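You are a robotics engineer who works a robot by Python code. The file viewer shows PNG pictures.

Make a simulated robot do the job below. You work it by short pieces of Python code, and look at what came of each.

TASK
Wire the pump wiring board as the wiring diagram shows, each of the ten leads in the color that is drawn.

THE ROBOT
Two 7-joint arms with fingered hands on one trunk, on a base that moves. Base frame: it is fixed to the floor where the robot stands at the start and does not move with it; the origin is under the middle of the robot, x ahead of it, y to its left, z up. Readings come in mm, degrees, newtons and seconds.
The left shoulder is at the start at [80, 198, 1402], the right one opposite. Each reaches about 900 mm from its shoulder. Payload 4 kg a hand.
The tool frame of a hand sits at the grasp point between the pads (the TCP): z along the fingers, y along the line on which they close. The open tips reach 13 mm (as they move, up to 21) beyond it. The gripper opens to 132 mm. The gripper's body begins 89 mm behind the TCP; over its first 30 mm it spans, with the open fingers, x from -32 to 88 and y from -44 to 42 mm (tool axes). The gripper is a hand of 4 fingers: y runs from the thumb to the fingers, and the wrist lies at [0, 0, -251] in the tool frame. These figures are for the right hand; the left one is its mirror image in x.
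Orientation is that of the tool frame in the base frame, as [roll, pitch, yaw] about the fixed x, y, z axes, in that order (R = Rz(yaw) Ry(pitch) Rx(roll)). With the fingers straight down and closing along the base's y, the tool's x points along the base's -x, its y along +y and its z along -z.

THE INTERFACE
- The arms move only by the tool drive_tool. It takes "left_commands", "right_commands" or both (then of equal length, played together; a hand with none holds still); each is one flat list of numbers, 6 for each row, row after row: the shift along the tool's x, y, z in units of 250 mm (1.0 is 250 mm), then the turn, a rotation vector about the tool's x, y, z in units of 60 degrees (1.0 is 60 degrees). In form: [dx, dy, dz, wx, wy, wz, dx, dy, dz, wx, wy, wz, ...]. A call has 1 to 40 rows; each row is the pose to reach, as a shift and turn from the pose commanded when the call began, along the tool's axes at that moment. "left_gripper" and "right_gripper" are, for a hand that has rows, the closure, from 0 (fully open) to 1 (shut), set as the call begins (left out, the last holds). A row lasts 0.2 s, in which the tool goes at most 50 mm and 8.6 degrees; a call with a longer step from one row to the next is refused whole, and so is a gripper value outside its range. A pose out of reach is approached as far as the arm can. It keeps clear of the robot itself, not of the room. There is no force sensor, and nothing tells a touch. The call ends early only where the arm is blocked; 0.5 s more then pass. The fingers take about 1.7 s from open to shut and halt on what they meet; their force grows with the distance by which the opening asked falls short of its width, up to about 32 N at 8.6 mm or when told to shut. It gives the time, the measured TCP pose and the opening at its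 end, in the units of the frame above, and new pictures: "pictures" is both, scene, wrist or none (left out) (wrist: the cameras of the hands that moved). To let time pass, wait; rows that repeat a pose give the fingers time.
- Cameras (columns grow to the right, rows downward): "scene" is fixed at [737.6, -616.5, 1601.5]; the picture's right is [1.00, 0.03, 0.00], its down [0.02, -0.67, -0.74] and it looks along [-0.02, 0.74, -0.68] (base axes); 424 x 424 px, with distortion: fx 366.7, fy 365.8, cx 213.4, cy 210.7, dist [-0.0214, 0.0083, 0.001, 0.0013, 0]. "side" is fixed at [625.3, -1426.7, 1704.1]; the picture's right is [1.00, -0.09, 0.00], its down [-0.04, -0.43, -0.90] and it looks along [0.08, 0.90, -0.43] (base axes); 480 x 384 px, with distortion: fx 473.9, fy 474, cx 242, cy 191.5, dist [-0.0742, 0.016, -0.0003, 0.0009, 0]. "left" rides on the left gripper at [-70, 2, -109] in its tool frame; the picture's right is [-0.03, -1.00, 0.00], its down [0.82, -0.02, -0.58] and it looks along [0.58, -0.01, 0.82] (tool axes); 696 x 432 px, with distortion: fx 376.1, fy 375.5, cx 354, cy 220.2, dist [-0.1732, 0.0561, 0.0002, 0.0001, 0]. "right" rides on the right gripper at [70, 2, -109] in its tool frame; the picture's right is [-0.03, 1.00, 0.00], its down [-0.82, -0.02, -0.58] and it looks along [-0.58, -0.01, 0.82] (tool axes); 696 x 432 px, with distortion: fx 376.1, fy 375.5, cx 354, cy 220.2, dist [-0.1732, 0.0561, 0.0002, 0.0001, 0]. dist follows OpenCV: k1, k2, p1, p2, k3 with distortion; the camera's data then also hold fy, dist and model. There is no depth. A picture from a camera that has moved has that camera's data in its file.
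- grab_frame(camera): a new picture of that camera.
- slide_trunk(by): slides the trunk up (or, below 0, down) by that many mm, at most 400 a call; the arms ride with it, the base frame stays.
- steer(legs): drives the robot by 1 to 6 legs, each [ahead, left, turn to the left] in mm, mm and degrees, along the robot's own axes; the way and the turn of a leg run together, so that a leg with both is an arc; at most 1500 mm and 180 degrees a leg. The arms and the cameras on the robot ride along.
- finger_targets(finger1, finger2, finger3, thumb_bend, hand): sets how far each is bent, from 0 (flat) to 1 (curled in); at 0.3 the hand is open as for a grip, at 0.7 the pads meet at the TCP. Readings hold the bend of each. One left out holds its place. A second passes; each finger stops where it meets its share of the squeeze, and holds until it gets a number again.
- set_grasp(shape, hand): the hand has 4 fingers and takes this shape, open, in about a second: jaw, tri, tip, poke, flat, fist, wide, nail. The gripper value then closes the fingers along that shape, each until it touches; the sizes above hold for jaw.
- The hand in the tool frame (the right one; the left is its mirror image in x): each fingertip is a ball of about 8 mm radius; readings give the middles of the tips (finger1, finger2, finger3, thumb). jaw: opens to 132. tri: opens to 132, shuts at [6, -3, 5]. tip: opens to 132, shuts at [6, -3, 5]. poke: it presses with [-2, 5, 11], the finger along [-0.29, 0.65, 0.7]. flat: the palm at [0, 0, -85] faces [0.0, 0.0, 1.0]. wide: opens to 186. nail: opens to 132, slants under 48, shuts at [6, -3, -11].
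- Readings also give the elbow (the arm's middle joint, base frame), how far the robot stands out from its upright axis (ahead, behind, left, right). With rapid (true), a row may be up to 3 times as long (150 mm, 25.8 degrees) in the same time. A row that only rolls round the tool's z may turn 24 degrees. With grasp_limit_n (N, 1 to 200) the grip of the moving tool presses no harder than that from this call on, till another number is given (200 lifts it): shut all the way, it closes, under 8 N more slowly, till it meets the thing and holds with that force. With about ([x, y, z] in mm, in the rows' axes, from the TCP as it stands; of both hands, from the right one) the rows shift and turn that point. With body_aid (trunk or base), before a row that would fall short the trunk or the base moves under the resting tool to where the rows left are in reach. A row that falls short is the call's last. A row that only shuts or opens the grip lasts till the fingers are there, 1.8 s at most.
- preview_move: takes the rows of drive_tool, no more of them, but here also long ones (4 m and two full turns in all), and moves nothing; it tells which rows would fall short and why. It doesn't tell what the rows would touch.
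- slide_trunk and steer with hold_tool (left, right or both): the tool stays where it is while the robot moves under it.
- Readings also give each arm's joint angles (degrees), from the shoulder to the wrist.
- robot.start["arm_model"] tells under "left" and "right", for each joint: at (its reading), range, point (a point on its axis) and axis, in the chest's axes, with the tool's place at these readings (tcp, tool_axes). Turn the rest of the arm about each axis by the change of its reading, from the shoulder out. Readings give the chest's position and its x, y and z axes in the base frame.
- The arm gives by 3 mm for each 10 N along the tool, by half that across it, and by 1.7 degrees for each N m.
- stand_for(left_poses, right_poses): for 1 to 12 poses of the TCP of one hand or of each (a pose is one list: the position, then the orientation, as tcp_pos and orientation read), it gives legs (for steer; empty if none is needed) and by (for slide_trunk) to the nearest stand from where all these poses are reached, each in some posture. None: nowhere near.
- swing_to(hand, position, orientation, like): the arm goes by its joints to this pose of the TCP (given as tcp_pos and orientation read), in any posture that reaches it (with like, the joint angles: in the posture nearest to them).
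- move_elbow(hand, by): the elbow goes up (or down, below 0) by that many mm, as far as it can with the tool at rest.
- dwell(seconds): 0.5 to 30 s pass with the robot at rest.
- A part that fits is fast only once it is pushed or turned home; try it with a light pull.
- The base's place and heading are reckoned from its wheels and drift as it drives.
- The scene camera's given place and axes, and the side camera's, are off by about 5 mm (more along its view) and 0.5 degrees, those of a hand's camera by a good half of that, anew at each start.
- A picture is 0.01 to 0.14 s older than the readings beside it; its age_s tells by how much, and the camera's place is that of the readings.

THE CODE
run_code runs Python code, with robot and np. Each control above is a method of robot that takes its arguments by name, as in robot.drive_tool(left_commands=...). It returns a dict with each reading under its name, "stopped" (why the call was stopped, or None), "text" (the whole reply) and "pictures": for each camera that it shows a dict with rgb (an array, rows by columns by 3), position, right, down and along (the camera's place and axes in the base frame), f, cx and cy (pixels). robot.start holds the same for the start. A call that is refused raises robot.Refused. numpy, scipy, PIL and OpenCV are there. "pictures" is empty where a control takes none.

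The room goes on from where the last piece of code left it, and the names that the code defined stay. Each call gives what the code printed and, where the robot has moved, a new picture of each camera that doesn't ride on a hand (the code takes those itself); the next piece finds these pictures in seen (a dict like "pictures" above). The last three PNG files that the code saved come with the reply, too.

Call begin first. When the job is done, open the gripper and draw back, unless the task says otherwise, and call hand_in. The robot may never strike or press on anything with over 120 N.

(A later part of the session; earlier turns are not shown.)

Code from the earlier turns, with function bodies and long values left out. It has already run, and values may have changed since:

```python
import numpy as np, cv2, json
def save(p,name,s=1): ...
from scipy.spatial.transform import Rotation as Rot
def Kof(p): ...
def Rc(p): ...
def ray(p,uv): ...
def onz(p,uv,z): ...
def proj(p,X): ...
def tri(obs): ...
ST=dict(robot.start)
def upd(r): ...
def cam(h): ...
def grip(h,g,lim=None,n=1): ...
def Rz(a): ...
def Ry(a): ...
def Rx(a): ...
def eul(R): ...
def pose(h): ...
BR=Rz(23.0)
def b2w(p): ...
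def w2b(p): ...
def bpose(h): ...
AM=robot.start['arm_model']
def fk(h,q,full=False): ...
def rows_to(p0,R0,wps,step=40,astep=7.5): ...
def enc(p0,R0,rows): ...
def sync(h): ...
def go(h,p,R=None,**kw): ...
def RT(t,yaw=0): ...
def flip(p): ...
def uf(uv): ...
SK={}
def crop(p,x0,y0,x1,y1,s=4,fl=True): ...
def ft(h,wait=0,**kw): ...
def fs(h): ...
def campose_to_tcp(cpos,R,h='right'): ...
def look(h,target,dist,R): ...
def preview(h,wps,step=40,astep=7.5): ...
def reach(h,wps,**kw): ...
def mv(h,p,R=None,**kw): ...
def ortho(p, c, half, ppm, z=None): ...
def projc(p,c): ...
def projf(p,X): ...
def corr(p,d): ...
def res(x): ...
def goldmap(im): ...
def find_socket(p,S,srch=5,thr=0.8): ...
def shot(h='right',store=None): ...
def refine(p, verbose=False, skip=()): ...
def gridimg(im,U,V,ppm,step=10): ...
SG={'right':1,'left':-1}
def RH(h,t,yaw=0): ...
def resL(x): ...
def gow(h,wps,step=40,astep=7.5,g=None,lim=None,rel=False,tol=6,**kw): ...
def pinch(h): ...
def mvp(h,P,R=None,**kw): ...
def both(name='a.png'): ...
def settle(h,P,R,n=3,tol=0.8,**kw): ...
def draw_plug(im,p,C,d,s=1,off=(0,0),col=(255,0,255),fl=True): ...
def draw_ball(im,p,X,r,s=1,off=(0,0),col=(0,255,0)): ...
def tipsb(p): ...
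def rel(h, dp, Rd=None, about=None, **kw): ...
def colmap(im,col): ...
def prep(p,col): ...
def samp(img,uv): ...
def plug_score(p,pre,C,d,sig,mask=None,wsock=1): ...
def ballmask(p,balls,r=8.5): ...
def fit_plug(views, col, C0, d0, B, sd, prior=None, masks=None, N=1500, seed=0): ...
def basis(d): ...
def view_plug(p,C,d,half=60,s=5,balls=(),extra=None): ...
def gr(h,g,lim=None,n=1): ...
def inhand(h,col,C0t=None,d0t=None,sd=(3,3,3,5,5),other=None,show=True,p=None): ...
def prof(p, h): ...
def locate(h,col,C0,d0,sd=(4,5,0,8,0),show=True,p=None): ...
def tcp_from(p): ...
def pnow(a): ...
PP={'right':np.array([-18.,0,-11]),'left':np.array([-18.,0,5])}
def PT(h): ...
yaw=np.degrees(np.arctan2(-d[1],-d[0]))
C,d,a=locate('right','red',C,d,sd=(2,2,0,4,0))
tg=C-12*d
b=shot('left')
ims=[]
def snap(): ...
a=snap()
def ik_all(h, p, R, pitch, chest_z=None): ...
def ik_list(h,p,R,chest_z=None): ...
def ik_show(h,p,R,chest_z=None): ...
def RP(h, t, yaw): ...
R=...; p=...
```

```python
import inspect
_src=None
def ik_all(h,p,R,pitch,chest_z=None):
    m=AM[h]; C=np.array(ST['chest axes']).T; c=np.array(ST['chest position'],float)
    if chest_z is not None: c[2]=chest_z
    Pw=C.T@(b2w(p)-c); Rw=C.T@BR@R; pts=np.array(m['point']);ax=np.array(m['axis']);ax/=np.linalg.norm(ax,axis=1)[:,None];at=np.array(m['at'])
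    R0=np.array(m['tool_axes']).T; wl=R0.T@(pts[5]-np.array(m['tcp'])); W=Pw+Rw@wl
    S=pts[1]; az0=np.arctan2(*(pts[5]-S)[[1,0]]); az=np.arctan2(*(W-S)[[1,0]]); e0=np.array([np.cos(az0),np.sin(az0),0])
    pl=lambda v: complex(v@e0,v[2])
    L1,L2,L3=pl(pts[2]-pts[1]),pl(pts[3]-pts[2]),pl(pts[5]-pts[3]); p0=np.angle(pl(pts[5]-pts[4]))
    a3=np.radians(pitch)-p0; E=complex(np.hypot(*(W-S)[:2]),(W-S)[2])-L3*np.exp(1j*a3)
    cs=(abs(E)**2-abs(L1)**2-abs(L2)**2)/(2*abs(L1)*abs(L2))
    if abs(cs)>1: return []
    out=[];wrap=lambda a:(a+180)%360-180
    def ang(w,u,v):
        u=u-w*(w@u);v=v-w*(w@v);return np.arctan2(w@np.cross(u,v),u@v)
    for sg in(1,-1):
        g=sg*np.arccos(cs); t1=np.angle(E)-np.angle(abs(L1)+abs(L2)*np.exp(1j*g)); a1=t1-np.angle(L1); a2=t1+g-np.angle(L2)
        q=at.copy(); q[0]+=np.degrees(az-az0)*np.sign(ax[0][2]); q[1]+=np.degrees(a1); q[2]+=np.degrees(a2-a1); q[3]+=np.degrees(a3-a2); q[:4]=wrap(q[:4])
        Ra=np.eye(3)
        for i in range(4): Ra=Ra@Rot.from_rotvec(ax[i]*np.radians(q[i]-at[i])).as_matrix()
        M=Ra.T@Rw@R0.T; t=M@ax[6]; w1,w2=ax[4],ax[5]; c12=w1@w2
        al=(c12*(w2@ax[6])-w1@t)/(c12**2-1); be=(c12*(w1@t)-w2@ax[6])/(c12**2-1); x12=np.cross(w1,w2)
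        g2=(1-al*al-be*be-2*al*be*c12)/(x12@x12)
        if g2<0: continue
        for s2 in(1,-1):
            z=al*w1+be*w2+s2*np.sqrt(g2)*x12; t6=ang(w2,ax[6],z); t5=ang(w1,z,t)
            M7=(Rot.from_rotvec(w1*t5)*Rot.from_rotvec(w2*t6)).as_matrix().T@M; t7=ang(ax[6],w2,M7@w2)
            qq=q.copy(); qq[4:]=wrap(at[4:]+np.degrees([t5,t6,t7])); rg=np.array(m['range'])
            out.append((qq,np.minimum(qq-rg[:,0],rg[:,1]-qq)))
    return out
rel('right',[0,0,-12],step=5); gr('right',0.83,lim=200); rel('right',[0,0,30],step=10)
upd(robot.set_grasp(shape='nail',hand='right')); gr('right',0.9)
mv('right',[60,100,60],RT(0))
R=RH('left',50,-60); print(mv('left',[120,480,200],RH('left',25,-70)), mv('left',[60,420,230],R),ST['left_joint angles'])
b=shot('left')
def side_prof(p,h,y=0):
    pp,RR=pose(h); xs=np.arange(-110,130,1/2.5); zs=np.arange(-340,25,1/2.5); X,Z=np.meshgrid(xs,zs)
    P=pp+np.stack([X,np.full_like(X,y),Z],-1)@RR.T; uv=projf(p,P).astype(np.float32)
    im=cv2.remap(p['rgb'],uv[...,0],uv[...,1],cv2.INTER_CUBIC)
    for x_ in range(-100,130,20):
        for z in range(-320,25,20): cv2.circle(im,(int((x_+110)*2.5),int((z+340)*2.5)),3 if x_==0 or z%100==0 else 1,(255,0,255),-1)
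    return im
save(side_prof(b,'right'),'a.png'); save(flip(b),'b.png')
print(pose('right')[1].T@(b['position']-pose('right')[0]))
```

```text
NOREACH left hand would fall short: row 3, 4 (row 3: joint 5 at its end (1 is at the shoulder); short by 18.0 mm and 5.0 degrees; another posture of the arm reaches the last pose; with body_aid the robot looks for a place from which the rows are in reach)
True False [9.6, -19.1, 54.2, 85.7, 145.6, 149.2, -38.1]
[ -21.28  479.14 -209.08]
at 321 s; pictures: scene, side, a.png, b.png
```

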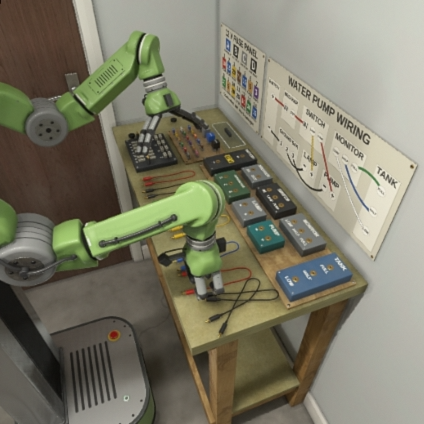

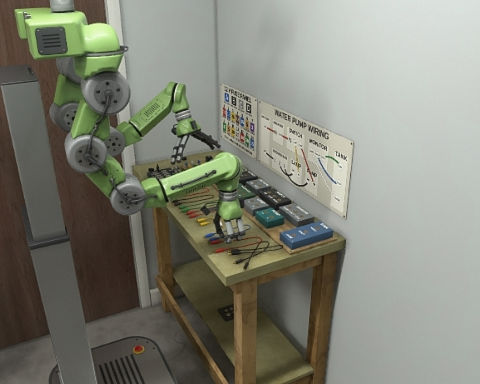

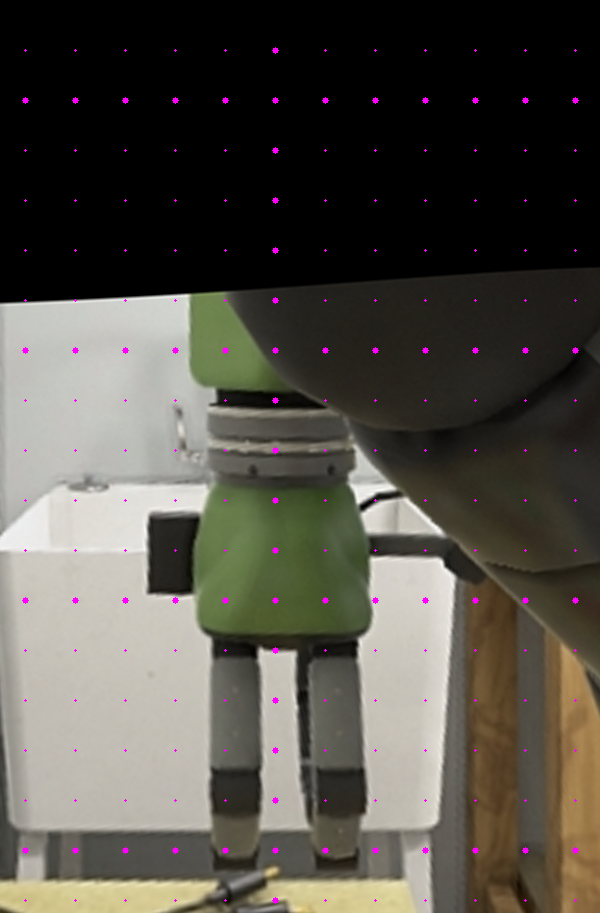

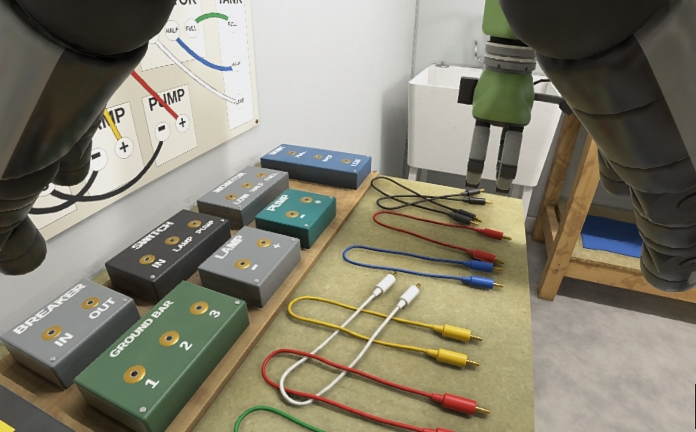

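```python
def ik1(h,p,R,cz,br):
    L=ik_list(h,np.array(p,float),R,cz)[br]
    if not L: return 'none'
    b=L[len(L)//2]; return 'pit %d..%d q567 %s mg %d'%(L[0][0],L[-1][0],np.round(b[1][4:]).astype(int),b[2])
for cz in (1350,1290):
  print('chest',cz)
  for h,ks,pk in(('right',('TF','MF','ML','SP','SL','TL','P-','L-'),[(60,60),(60,300),(60,450),(180,200)]),('left',('B+','KI','SI','SL','B-','G3','L-'),[(60,580),(60,330),(180,450)])):
    for u,v in pk: print(h,'pick',u,v,ik1(h,[u+18,v,0],RP(h,0,0),cz,1))
    for k in ks: print(h,k,ik1(h,SK[k]+[5,0,36],RP(h,90,0),cz,1))
```

```text
chest 1350
right pick 60 60 pit 0..20 q567 [ 137  124 -145] mg 26
right pick 60 300 pit -5..20 q567 [ 137  124 -108] mg 27
right pick 60 450 pit -5..15 q567 [141 117 -87] mg 23
right pick 180 200 pit -5..15 q567 [ 137  124 -125] mg 27
right TF pit -30..-15 q567 [-37  27 112] mg 33
right MF pit -30..-15 q567 [ 1 23 78] mg 33
right ML pit -30..-15 q567 [27 28 51] mg 33
right SP pit -30..-20 q567 [35 39 41] mg 19
right SL pit -30..-20 q567 [39 42 35] mg 20
right TL pit -30..-10 q567 [-45  29 118] mg 40
right P- pit -30..-10 q567 [37 32 41] mg 40
right L- pit -30..-15 q567 [52 46 21] mg 34
left pick 60 580 pit 0..20 q567 [ 137  124 -142] mg 27
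left pick 60 330 pit -5..20 q567 [ 137  124 -104] mg 27
left pick 180 450 pit -5..15 q567 [ 141  117 -120] mg 23
left B+ pit -30..-15 q567 [-24  24 101] mg 33
left KI pit -30..-15 q567 [11 24 68] mg 33
left SI pit -30..-15 q567 [40 34 37] mg 33
left SL pit -30..-20 q567 [38 41 36] mg 19
left B- pit -30..-10 q567 [-29  25 105] mg 39
left G3 pit -30..-10 q567 [41 34 36] mg 39
left L- pit -30..-15 q567 [50 43 23] mg 36
chest 1290
right pick 60 60 pit 10..30 q567 [ 125  142 -157] mg 14
right pick 60 300 pit 10..30 q567 [ 125  142 -120] mg 22
right pick 60 450 pit 0..25 q567 [131 133 -96] mg 31
right pick 180 200 pit 0..25 q567 [ 131  133 -130] mg 31
right TF pit -20..-5 q567 [-54  18 134] mg 38
right MF pit -20..-5 q567 [10 12 74] mg 39
right ML pit -20..-5 q567 [48 19 33] mg 39
right SP pit -20..-5 q567 [60 29 17] mg 38
right SL pit -20..-5 q567 [63 33 13] mg 39
right TL pit -25..0 q567 [-62  21 140] mg 31
right P- pit -25..0 q567 [57 25 23] mg 34
right L- pit -25..0 q567 [65 42  7] mg 40
left pick 60 580 pit 10..30 q567 [ 125  142 -154] mg 17
left pick 60 330 pit 10..30 q567 [ 124  142 -116] mg 21
left pick 180 450 pit 0..25 q567 [ 131  133 -129] mg 31
left B+ pit -20..-5 q567 [-36  14 119] mg 39
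left KI pit -20..-5 q567 [28 13 56] mg 39
left SI pit -20..-5 q567 [59 27 19] mg 38
left SL pit -20..-5 q567 [62 32 14] mg 38
left B- pit -25..0 q567 [-44  15 125] mg 32
left G3 pit -25..0 q567 [59 28 18] mg 35
left L- pit -25..0 q567 [64 39  8] mg 38
at 321 s; pictures: none, as the robot has not moved
```

```python
mv('right',[60,100,170],RT(0))
upd(robot.slide_trunk(by=1350-ST['chest position'][2])); print(ST['chest position'])
upd(robot.set_grasp(shape='wide',hand='right'))
PP['right']=np.array([-18.,0,-11]);PP['left']=np.array([18.,0,-11])
M=[]
for h,v in(('left',540),('left',400),('right',80),('right',220)):
    if h=='right' and v==80: mv('left',[100,540,160],RH('left',0))
    R=RH(h,-10); print(mv(h,look(h,[130,v,0],270,R),R)); refine(shot(h,M))
def mosaic(ps,c,half,ppm,z=5.5):
    best=None
    for p in ps:
        im,U,V=ortho(p,[c[0],c[1],z],half,ppm); uv=projf(p,b2w(np.stack([U,V,np.full_like(U,z)],-1)))
        w=np.abs(uv[...,0]-350)+1000*((uv[...,1]<0)|(uv[...,1]>431))
        if best is None: best,out=w,im
        else: m=w<best; out[m]=im[m]; best=np.minimum(best,w)
    return out,U,V
save(gridimg(*mosaic(M,[140,310],(150,335),2.2),2.2,20),'a.png')
```

```text
[232.4, -67.8, 1353.8]
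True
True
True
True
at 334 s; pictures: scene, side, a.png
```

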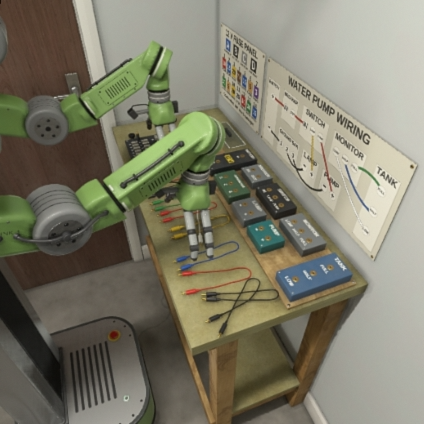

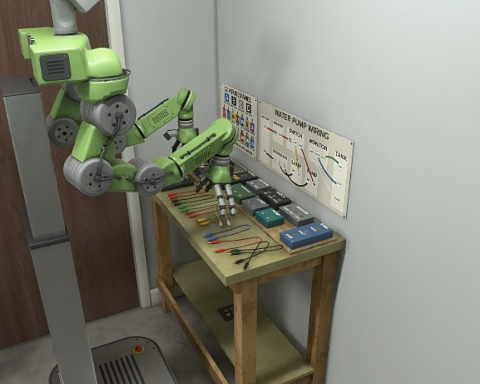

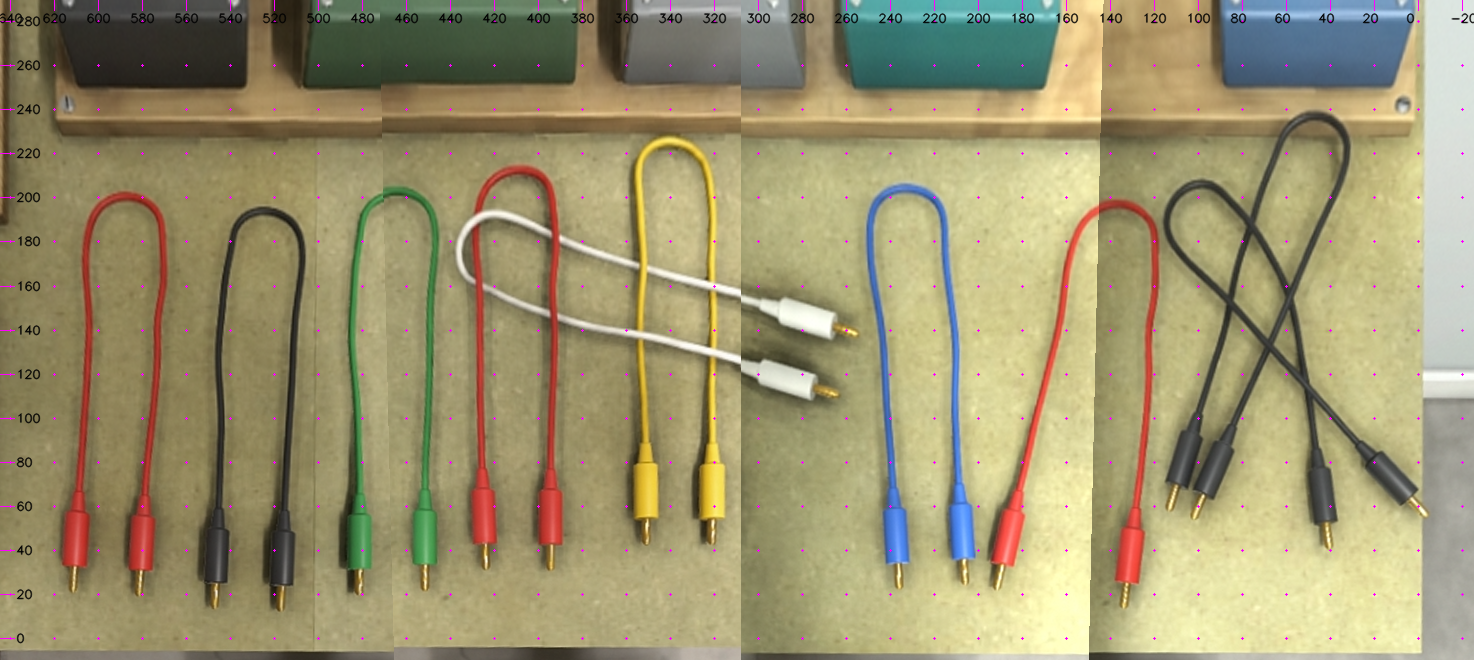

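```python
mv('right',[60,80,170],RT(0))
h='left'
R=RH(h,-10); mv(h,look(h,[130,640,0],270,R),R); a=refine(shot(h))
save(gridimg(*ortho(a,[150,640,3],(160,150),3),3,20),'a.png')
```

```text
NOREACH right hand would fall short: row 4 (row 4: the arm would meet the robot's body; short by 6.0 mm and 0.0 degrees; the last pose is in reach with the trunk moved by 50.0 mm; with body_aid the robot looks for a place from which the rows are in reach)
at 335 s; pictures: scene, side, a.png
```

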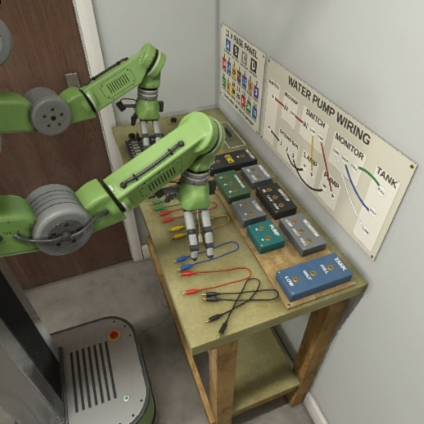

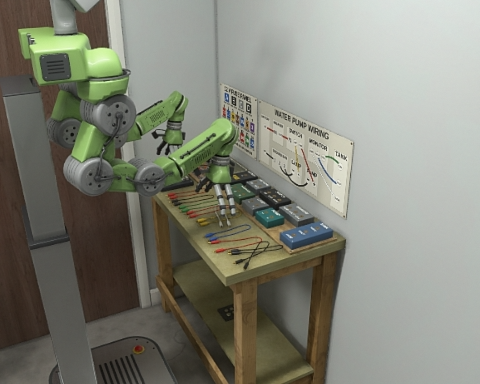

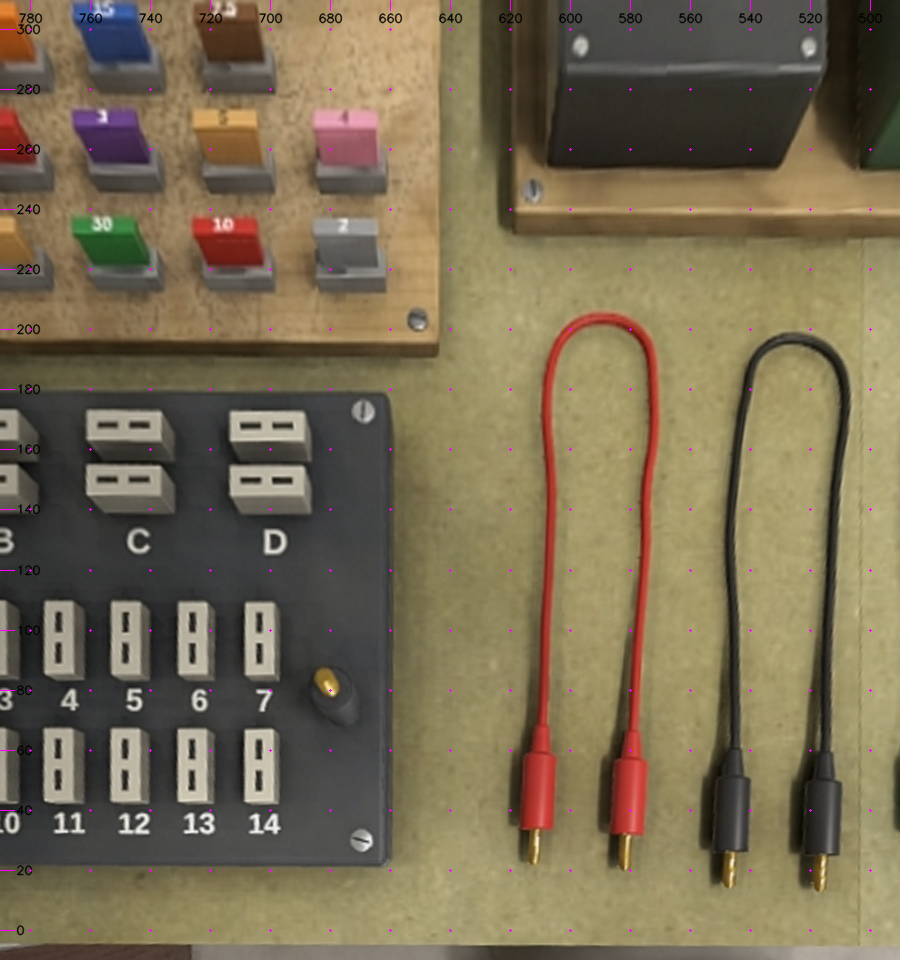

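```python
def setpp(h,shape): PP[h]=np.array([-18.*SG[h],0,5 if shape=='jaw' else -11])
def shape(h,s,g):
    if ST[h+'_shape']!=s: upd(robot.set_grasp(shape=s,hand=h))
    setpp(h,s); gr(h,g,lim=200)
def yaw_of(d): return np.degrees(np.arctan2(-d[1],-d[0]))
def hover(h,col,C,d,s,z,sd=(3,3,0,5,0),show=True):
    C=np.array(C,float);d=np.array(d,float);d/=np.linalg.norm(d); tg=C-s*d; tg[2]=z
    if not mvp(h,tg,RP(h,0,yaw_of(d))): raise RuntimeError('hover')
    return locate(h,col,C,d,sd,show)
h='left'
mv(h,[110,540,130],RH(h,0))
for y in(-90,-180): print(mv(h,[110,540,130],RH(h,0,y)))
print(ST['left_joint angles'])
shape(h,'jaw',0.885); fs(h)
mvp(h,[45,580,60],RP(h,0,0))
C,d,a=hover(h,'red',[32,581.5,5.5],[-1,0.05,0],12,26)
```

```text
True
True
[2.8, -33.1, 96.3, 46.6, 125.0, 141.5, -147.3]
[0.68, 0.68, 0.68, 0.65] [[-18.2, 11.9, 4.3], [17.9, 11.4, 4.5], [17.8, -12.2, 3.8], [-18.4, -15.3, 3.9]] 16.5
plug [ 31.26 582.11   5.5 ] [-1.    0.06  0.  ] score 47.4
at 347 s; pictures: scene, side, loc.png
```

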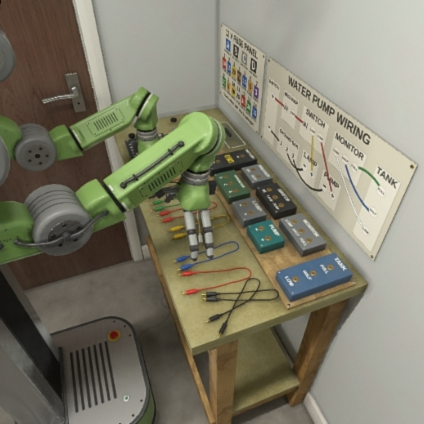

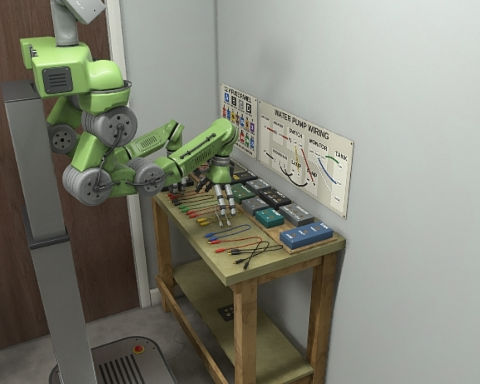

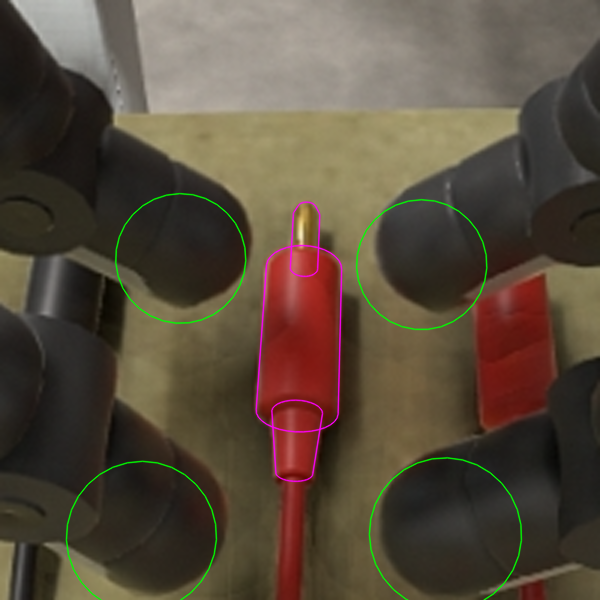

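```python
def down_to(h,tg,a,step=5,**kw):
    return rel(h,np.array(tg,float)-pnow(a),step=step,**kw)
tg=C-12*d; tg[2]=11
down_to(h,tg,a); print(pinch(h)); fs(h)
for bnd in (0.58,0.5):
    ft(h,0,finger2=bnd,finger3=bnd); fs(h)
a=shot(h); save(flip(a),'b.png')
ft(h,0,finger2=0.6,finger3=0.6)
rel(h,[0,0,35],step=10)
a=shot(h); save(gridimg(*ortho(a,[50,580,5.5],(60,100),4),4),'a.png')
```

```text
[ 44.86 581.57  11.06]
[0.65, 0.66, 0.66, 0.66] [[-17.6, 15.9, 4.6], [17.9, 14.5, 5.2], [17.9, -15.1, 4.9], [-18.0, -16.3, 6.3]] 14.9
[0.65, 0.57, 0.57, 0.66] [[-17.6, 15.9, 4.6], [18.0, 28.9, 4.7], [18.5, -28.2, 5.3], [-18.0, -16.3, 6.3]] 16.8
[0.65, 0.5, 0.5, 0.66] [[-17.6, 15.9, 4.6], [19.1, 40.2, 5.9], [17.9, -41.9, 4.5], [-18.0, -16.3, 6.3]] 16.9
at 352 s; pictures: scene, side, b.png, a.png
```

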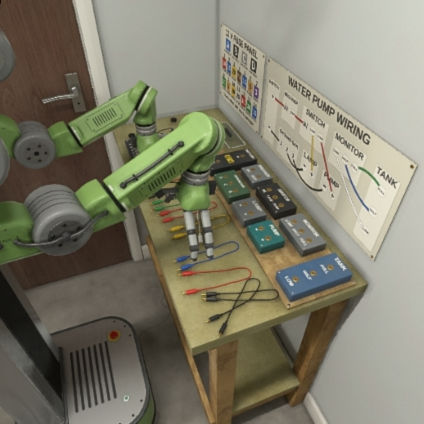

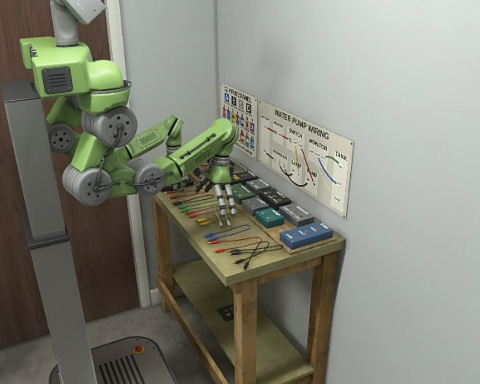

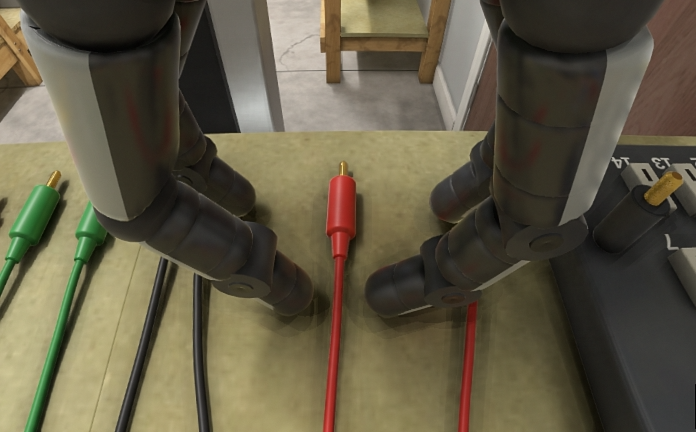

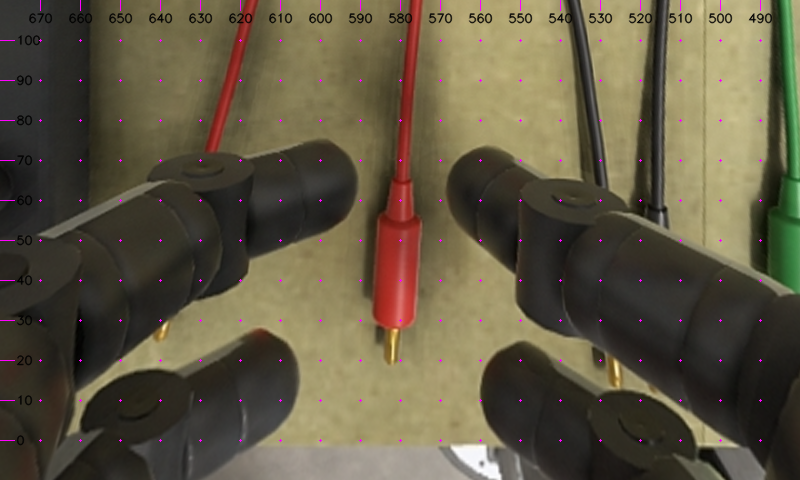

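```python
def nail_pick(h,col,C,d,s=17.5,g=0.85,lift=25):
    C,d,a=hover(h,col,C,d,s,26)
    e=yaw_of(d)-yaw_of(-bpose(h)[1][:,0]*SG[h])
    if abs(e)>3: C,d,a=hover(h,col,C,d,s,26)
    tg=C-s*d; tg[2]=8.5
    down_to(h,tg,a); print('down',pinch(h))
    gr(h,1.0,lim=5); upd(robot.dwell(seconds=0.7)); fs(h)
    rel(h,[0,0,lift],step=7); gr(h,1.0,lim=12); fs(h)
    return inhand(h,col,np.array([-(18+s)*SG[h],0,-4.5]),np.array([-1.*SG[h],0,0]),sd=(2,1,1,3,3))
rel(h,[0,0,35]); shape(h,'nail',0.85); upd(robot.dwell(seconds=0.5)); fs(h)
o=nail_pick(h,'red',C,d)
```

```text
STOPPED: stopped in row 1 (left hand): the arm was blocked (arm near the robot's body); the commanded pose is now the measured one
OFF by 33.7 0.5 [9.6, -38.8, 77.8, 67.2, 129.2, 134.9, -152.4]
[0.69, 0.7, 0.7, 0.54] [[-17.8, 18.3, -9.8], [18.6, 18.1, -11.3], [18.0, -18.0, -11.1], [-17.4, -17.2, -10.7]] 19.9
plug [ 30.38 582.75   5.5 ] [-1.    0.06 -0.  ] score 47.2
down [ 49.5 582.6   9.6]
[0.75, 0.73, 0.73, 0.61] [[-17.2, 5.6, -9.5], [18.1, 10.4, -11.8], [17.8, -11.3, -10.7], [-17.7, -7.5, -10.7]] 0.0
[0.75, 0.73, 0.74, 0.61] [[-18.1, 4.9, -9.7], [18.1, 10.4, -11.8], [18.8, -10.3, -11.0], [-17.7, -7.5, -10.7]] 0.0
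in tool [37.41  1.55 -5.19] [ 1.    0.01 -0.06] b=-93.4 score 46.5 tips [-18.1   4.9  -9.7] [-17.7  -7.5 -10.7]
at 363 s; pictures: scene, side, loc.png, ih.png
```

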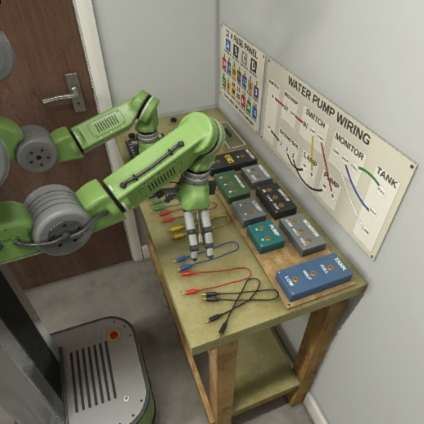

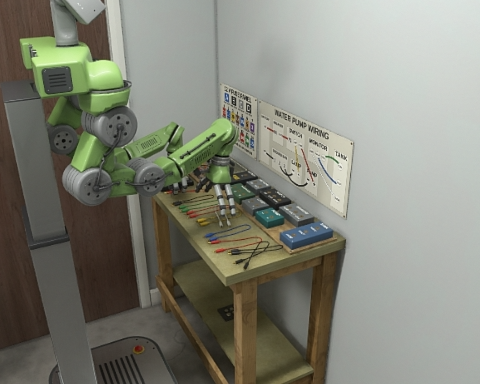

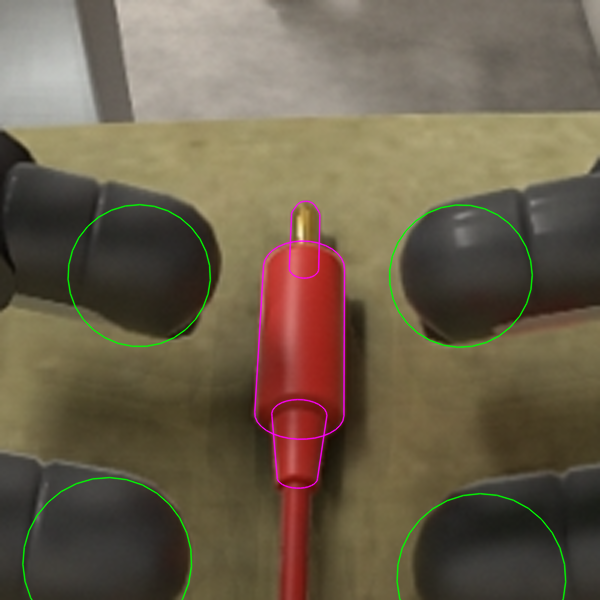

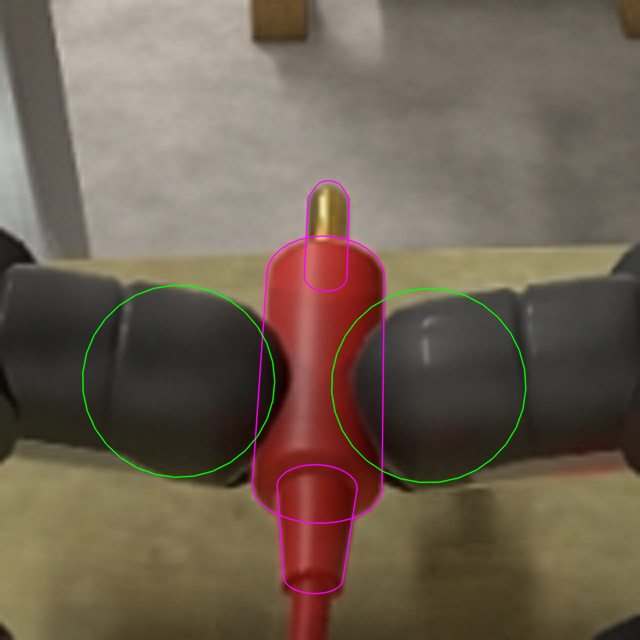

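```python
IH={h:(o[0],o[1])}
def path(h,pts,step=30,astep=7,check=True,**kw):
    # pts: (pinch position, pitch, yaw); interpolated in these parameters from the present pose
    p,R=bpose(h); z=R[:,2]; y=R[:,1]*(-SG[h]); yaw0=np.degrees(np.arctan2(-y[0],y[1]))
    t0=np.degrees(np.arctan2(z@Rz(yaw0)[:,0],-z[2])); prev=(pinch(h),t0,yaw0); w=[]
    for P,t,yw in pts:
        P=np.array(P,float); n=max(1,int(np.ceil(max(np.linalg.norm(P-prev[0])/step,np.hypot(t-prev[1],yw-prev[2])/astep))))
        for k in range(1,n+1):
            f=k/n; Rk=RP(h,prev[1]+(t-prev[1])*f,prev[2]+(yw-prev[2])*f); w.append((prev[0]+(P-prev[0])*f-Rk@PT(h),Rk))
        prev=(P,t,yw)
    if check and not reach(h,w,step=49,astep=8.5): return False
    return gow(h,[(b2w(p),BR@R) for p,R in w],step=49,astep=8.5,**kw)
print(RP('left',0,0),RP('right',0,0))
upd(robot.slide_trunk(by=30)); print(pinch(h))
print(path(h,[([120,575,110],15,15),([200,575,130],60,35),([260,572,130],88,20)]), ST['left_joint angles'])
a=shot(h); save(flip(a),'a.png')
```

```text
[[-1. -0.  0.]
 [-0.  1.  0.]
 [ 0.  0. -1.]] [[ 1.  0.  0.]
 [ 0. -1.  0.]
 [ 0.  0. -1.]]
[ 48.11 581.13  64.  ]
True [-5.8, -17.1, 20.0, 86.9, 86.0, 30.7, -11.5]
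at 369 s; pictures: scene, side, a.png
```

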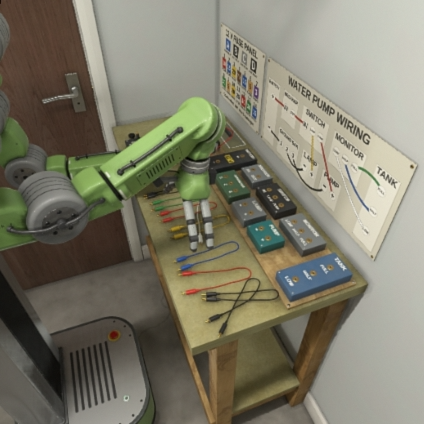

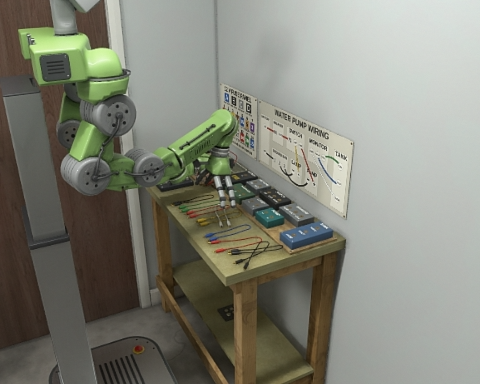

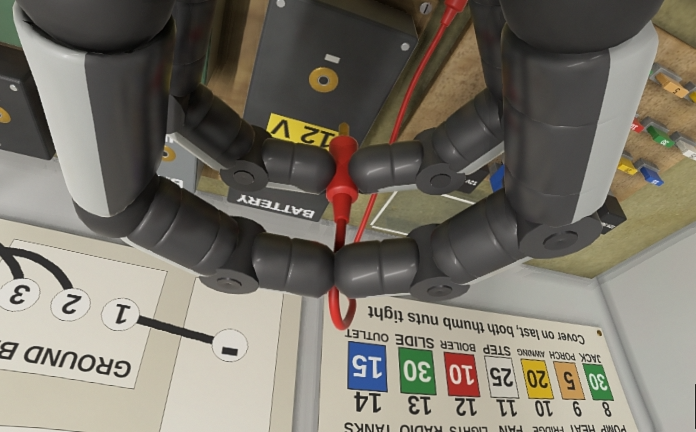

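```python
PP['right']=np.array([-18.,0,-11])
R=RH('right',20,75); pos=look('right',[260,580,80],330,R); print(pos)
print(mv('right',[140,280,170],RH('right',10,40)),mv('right',pos,R),ST['right_joint angles'])
b=shot('right'); save(flip(b),'a.png',2)
```

```text
[214.91 416.76 190.33]
True True [-24.5, 13.5, 57.9, 42.0, 152.1, 124.7, -0.2]
at 372 s; pictures: scene, side, a.png
```

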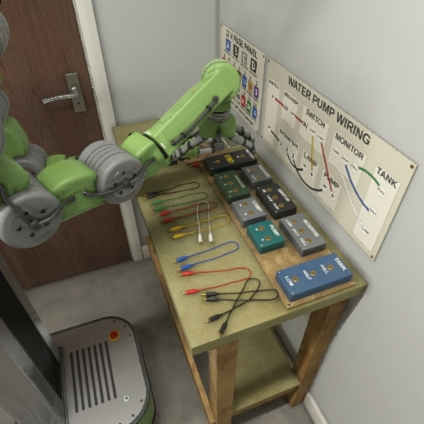

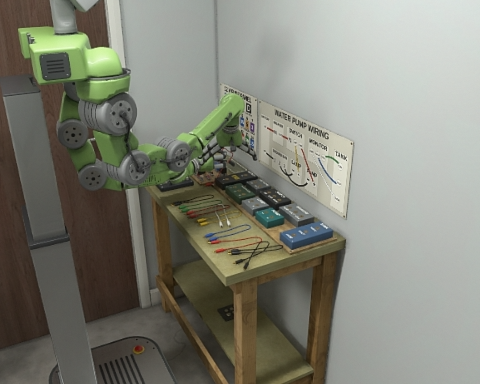

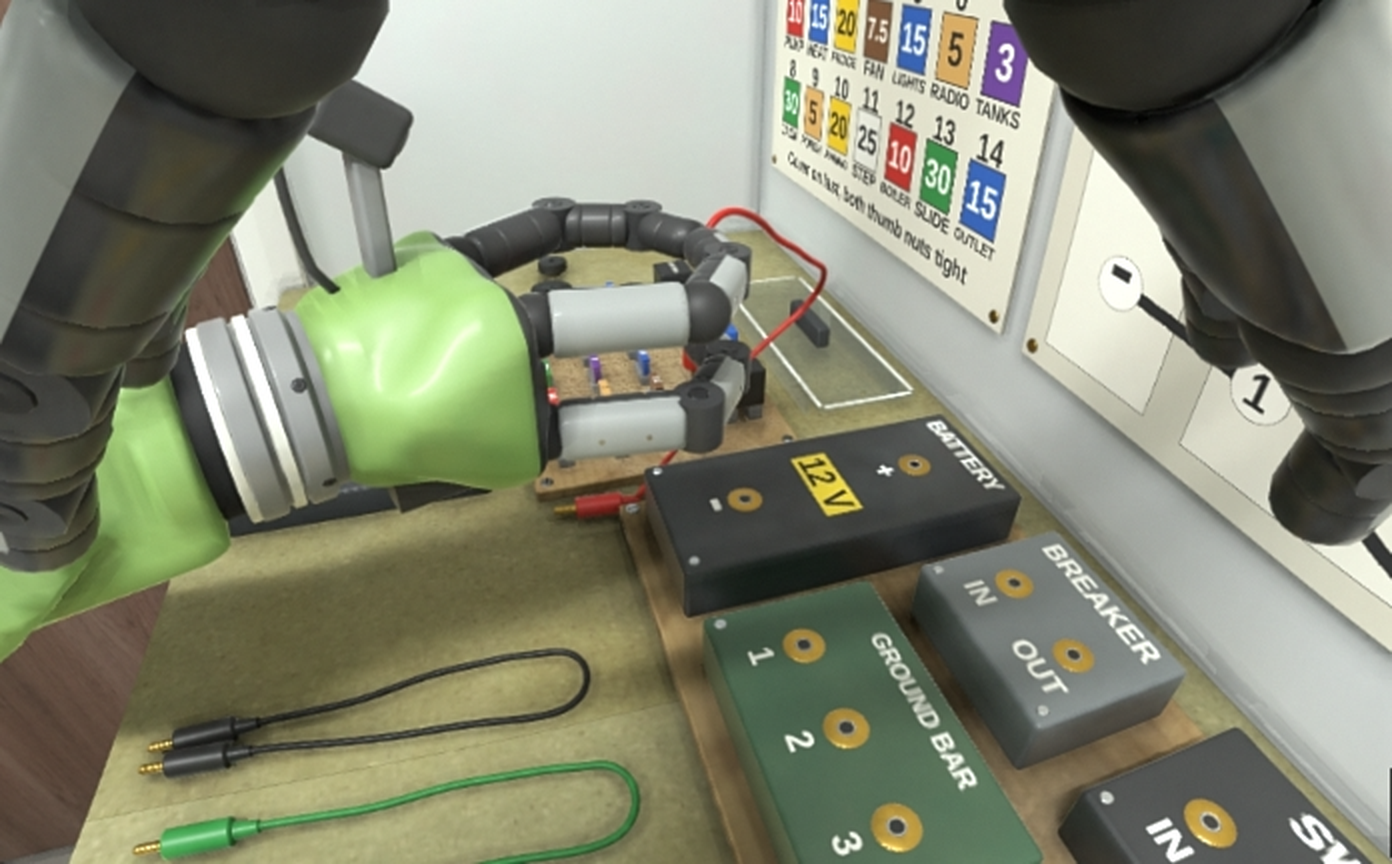

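```python
gr(h,1.0,lim=20)
print(path(h,[([275,572,88],88,10)]))
ft(h,1.0,finger1=0.52,thumb_bend=0.52); fs(h)
o=inhand(h,'red',*IH[h],sd=(2,1,1,3,3),show=False)
a=shot(h); b=shot('right'); save(np.hstack([a['rgb'],flip(b)]),'a.png')
```

```text
True
[0.57, 0.74, 0.74, 0.42] [[-18.2, 31.3, 2.8], [17.4, 8.9, -10.7], [18.8, -10.3, -11.0], [-17.9, -26.5, -1.5]] 43.2
in tool [37.6  -1.47 -6.1 ] [ 0.99  0.   -0.14] b=-98.0 score 37.6 tips [-18.2  31.3   2.8] [-17.9 -26.5  -1.5]
at 379 s; pictures: scene, side, a.png
```

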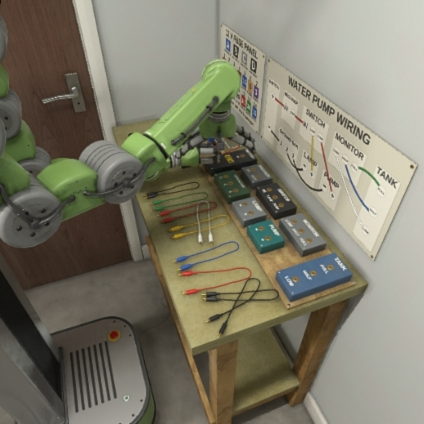

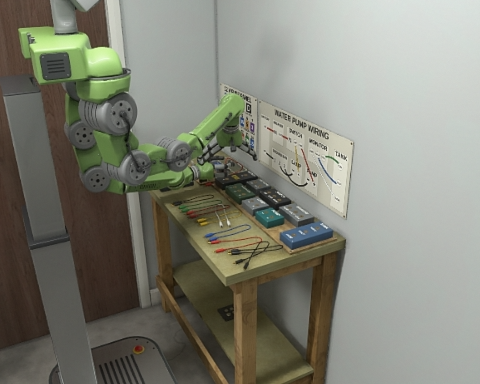

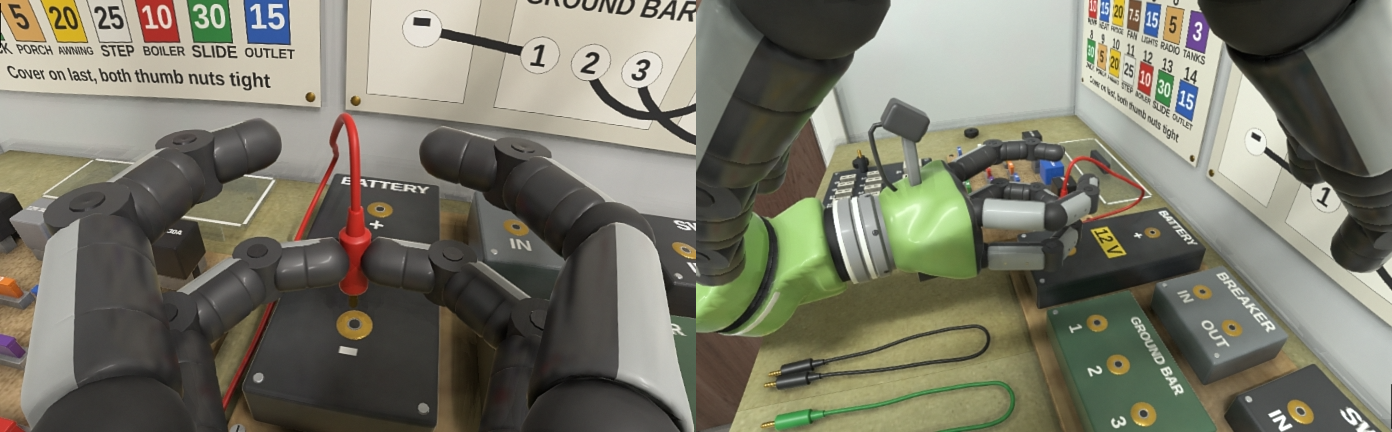

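```python
R=RH('right',25,60); pos=look('right',[280,500,110],380,R); print(pos)
print(mv('right',pos,R),ST['right_joint angles'])
for u in (170,200,230):
    if path(h,[([250,572,120],88,15),([u,572,180],80,30),([u,560,260],70,30)]): break
print(u,ST['left_joint angles'])
a=shot(h); b=shot('right'); save(np.hstack([a['rgb'],flip(b)]),'a.png')
```

```text
[167.48 308.7  230.06]
True [-13.5, -14.6, 76.5, 63.9, 146.9, 136.8, -0.5]
170 [-16.9, -39.3, 54.5, 104.7, 108.7, 80.2, -69.5]
at 383 s; pictures: scene, side, a.png
```

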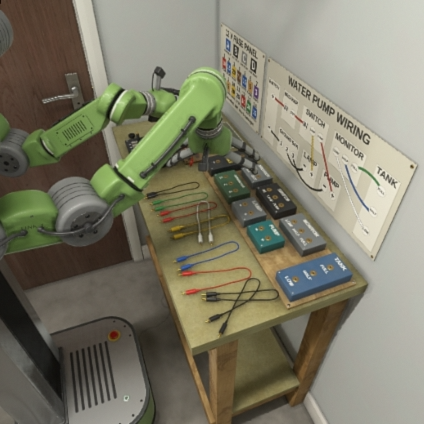

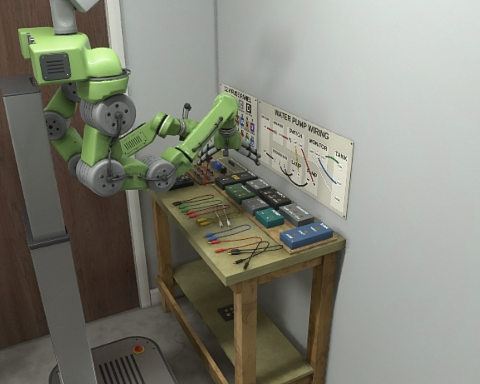

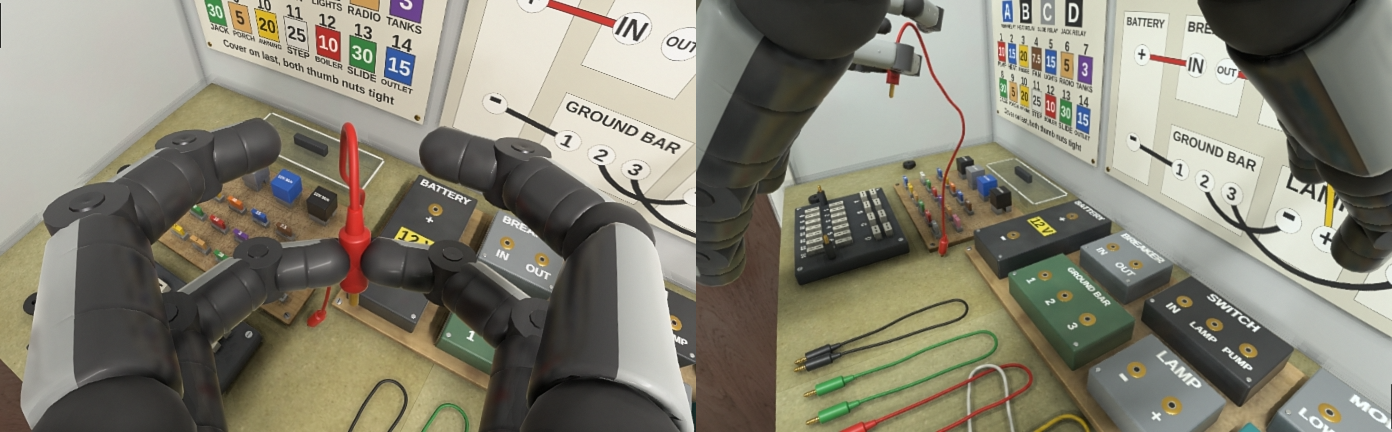

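```python
fs(h)
o=inhand(h,'red',*IH[h],sd=(2,1,2,3,10),other=b,p=a)
def tri_b(obs): 
    X,e=tri(obs); return w2b(X),e
print('plug2',tri_b([(a,(316,320)),(b,uf((943-696,246)))]))
save(np.hstack([crop(a,280,170,430,330,4,False),crop(b,160,0,260,107,6)[:640]]),'a.png')
```

```text
[0.57, 0.74, 0.74, 0.42] [[-18.2, 31.3, 2.8], [18.0, 8.5, -12.3], [18.8, -10.3, -11.0], [-17.9, -26.5, -1.5]] 43.3
in tool [34.7   0.52 -4.94] [ 1.   -0.02  0.02] b=-88.8 score 85.0 tips [-18.2  31.3   2.8] [-17.9 -26.5  -1.5]
plug2 (array([206.17, 619.43,  20.69]), array([0.44, 0.44]))
at 383 s; pictures: ih.png, a.png
```

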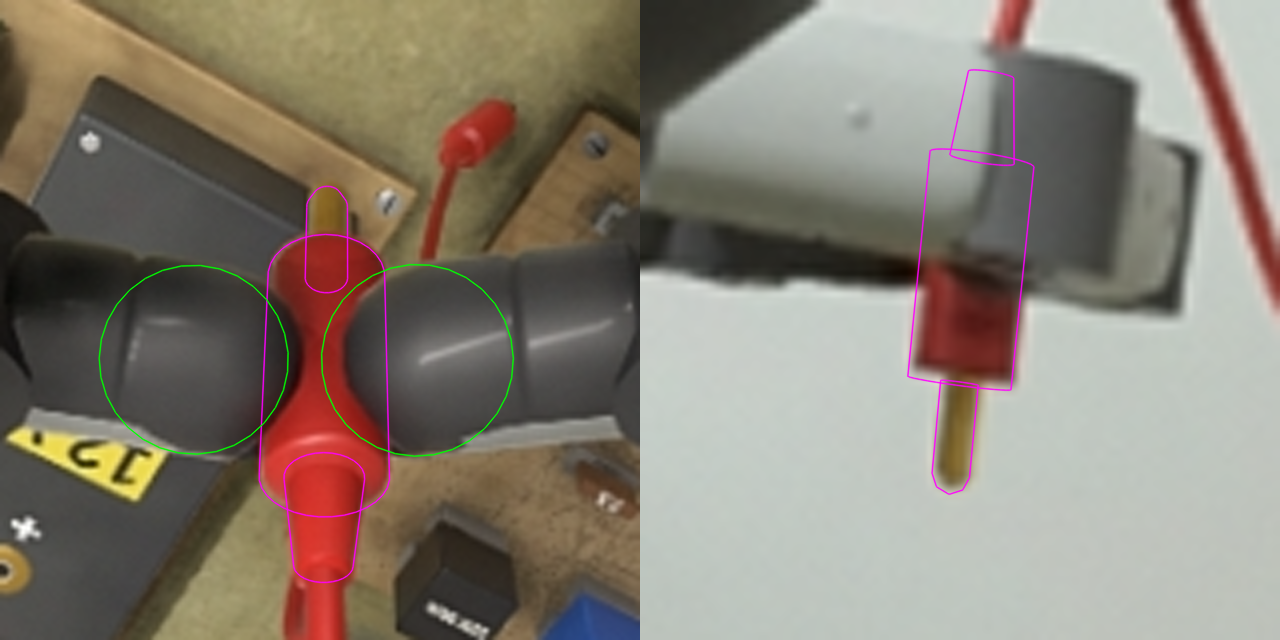

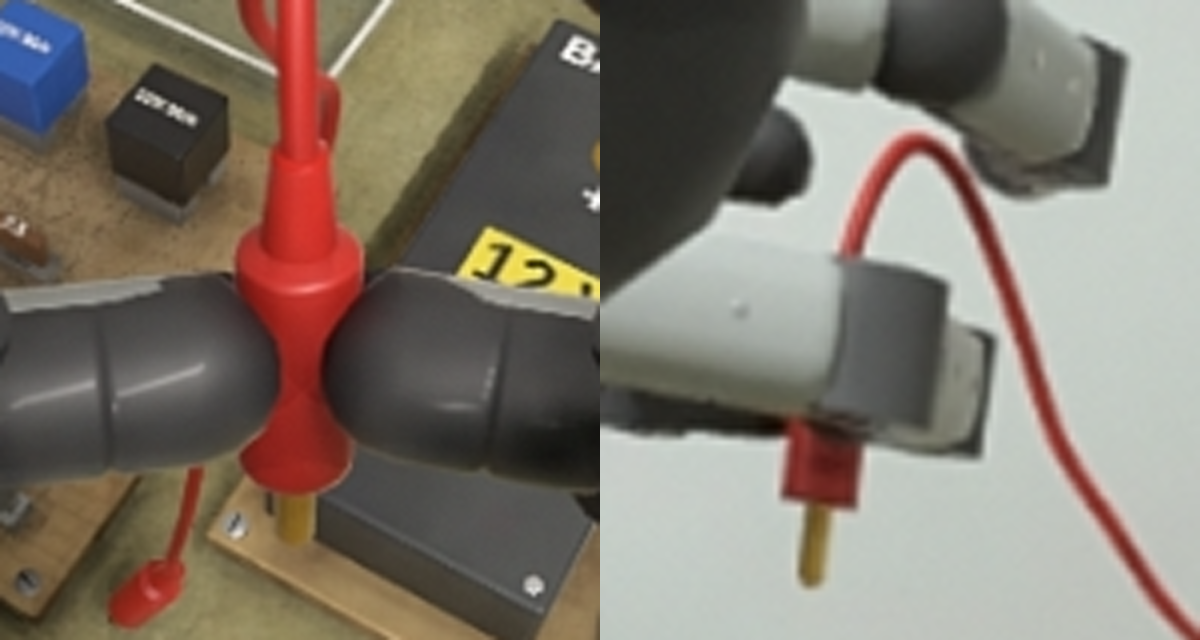

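```python
IH[h]=(np.array([34.7,0.5,-4.9]),np.array([1.,0,0]))
R=RH('right',25,55); pos=look('right',[280,470,90],380,R); print(pos)
print(mv('right',pos,R))
print(path(h,[([175,560,330],75,30),([255,420,330],80,35)]),ST['left_joint angles'])
upd(robot.dwell(seconds=2))
a=shot(h); b=shot('right'); save(np.hstack([a['rgb'],flip(b)]),'a.png')
```

```text
[151.23 289.24 210.06]
True
NOREACH left hand would fall short: row 9 (row 9: the arm would meet the other arm; short by 8.0 mm and 0.0 degrees; another posture of the arm reaches the last pose; with body_aid the robot looks for a place from which the rows are in reach)
False [-16.9, -39.1, 54.4, 104.6, 108.6, 80.1, -69.4]
at 387 s; pictures: scene, side, a.png
```

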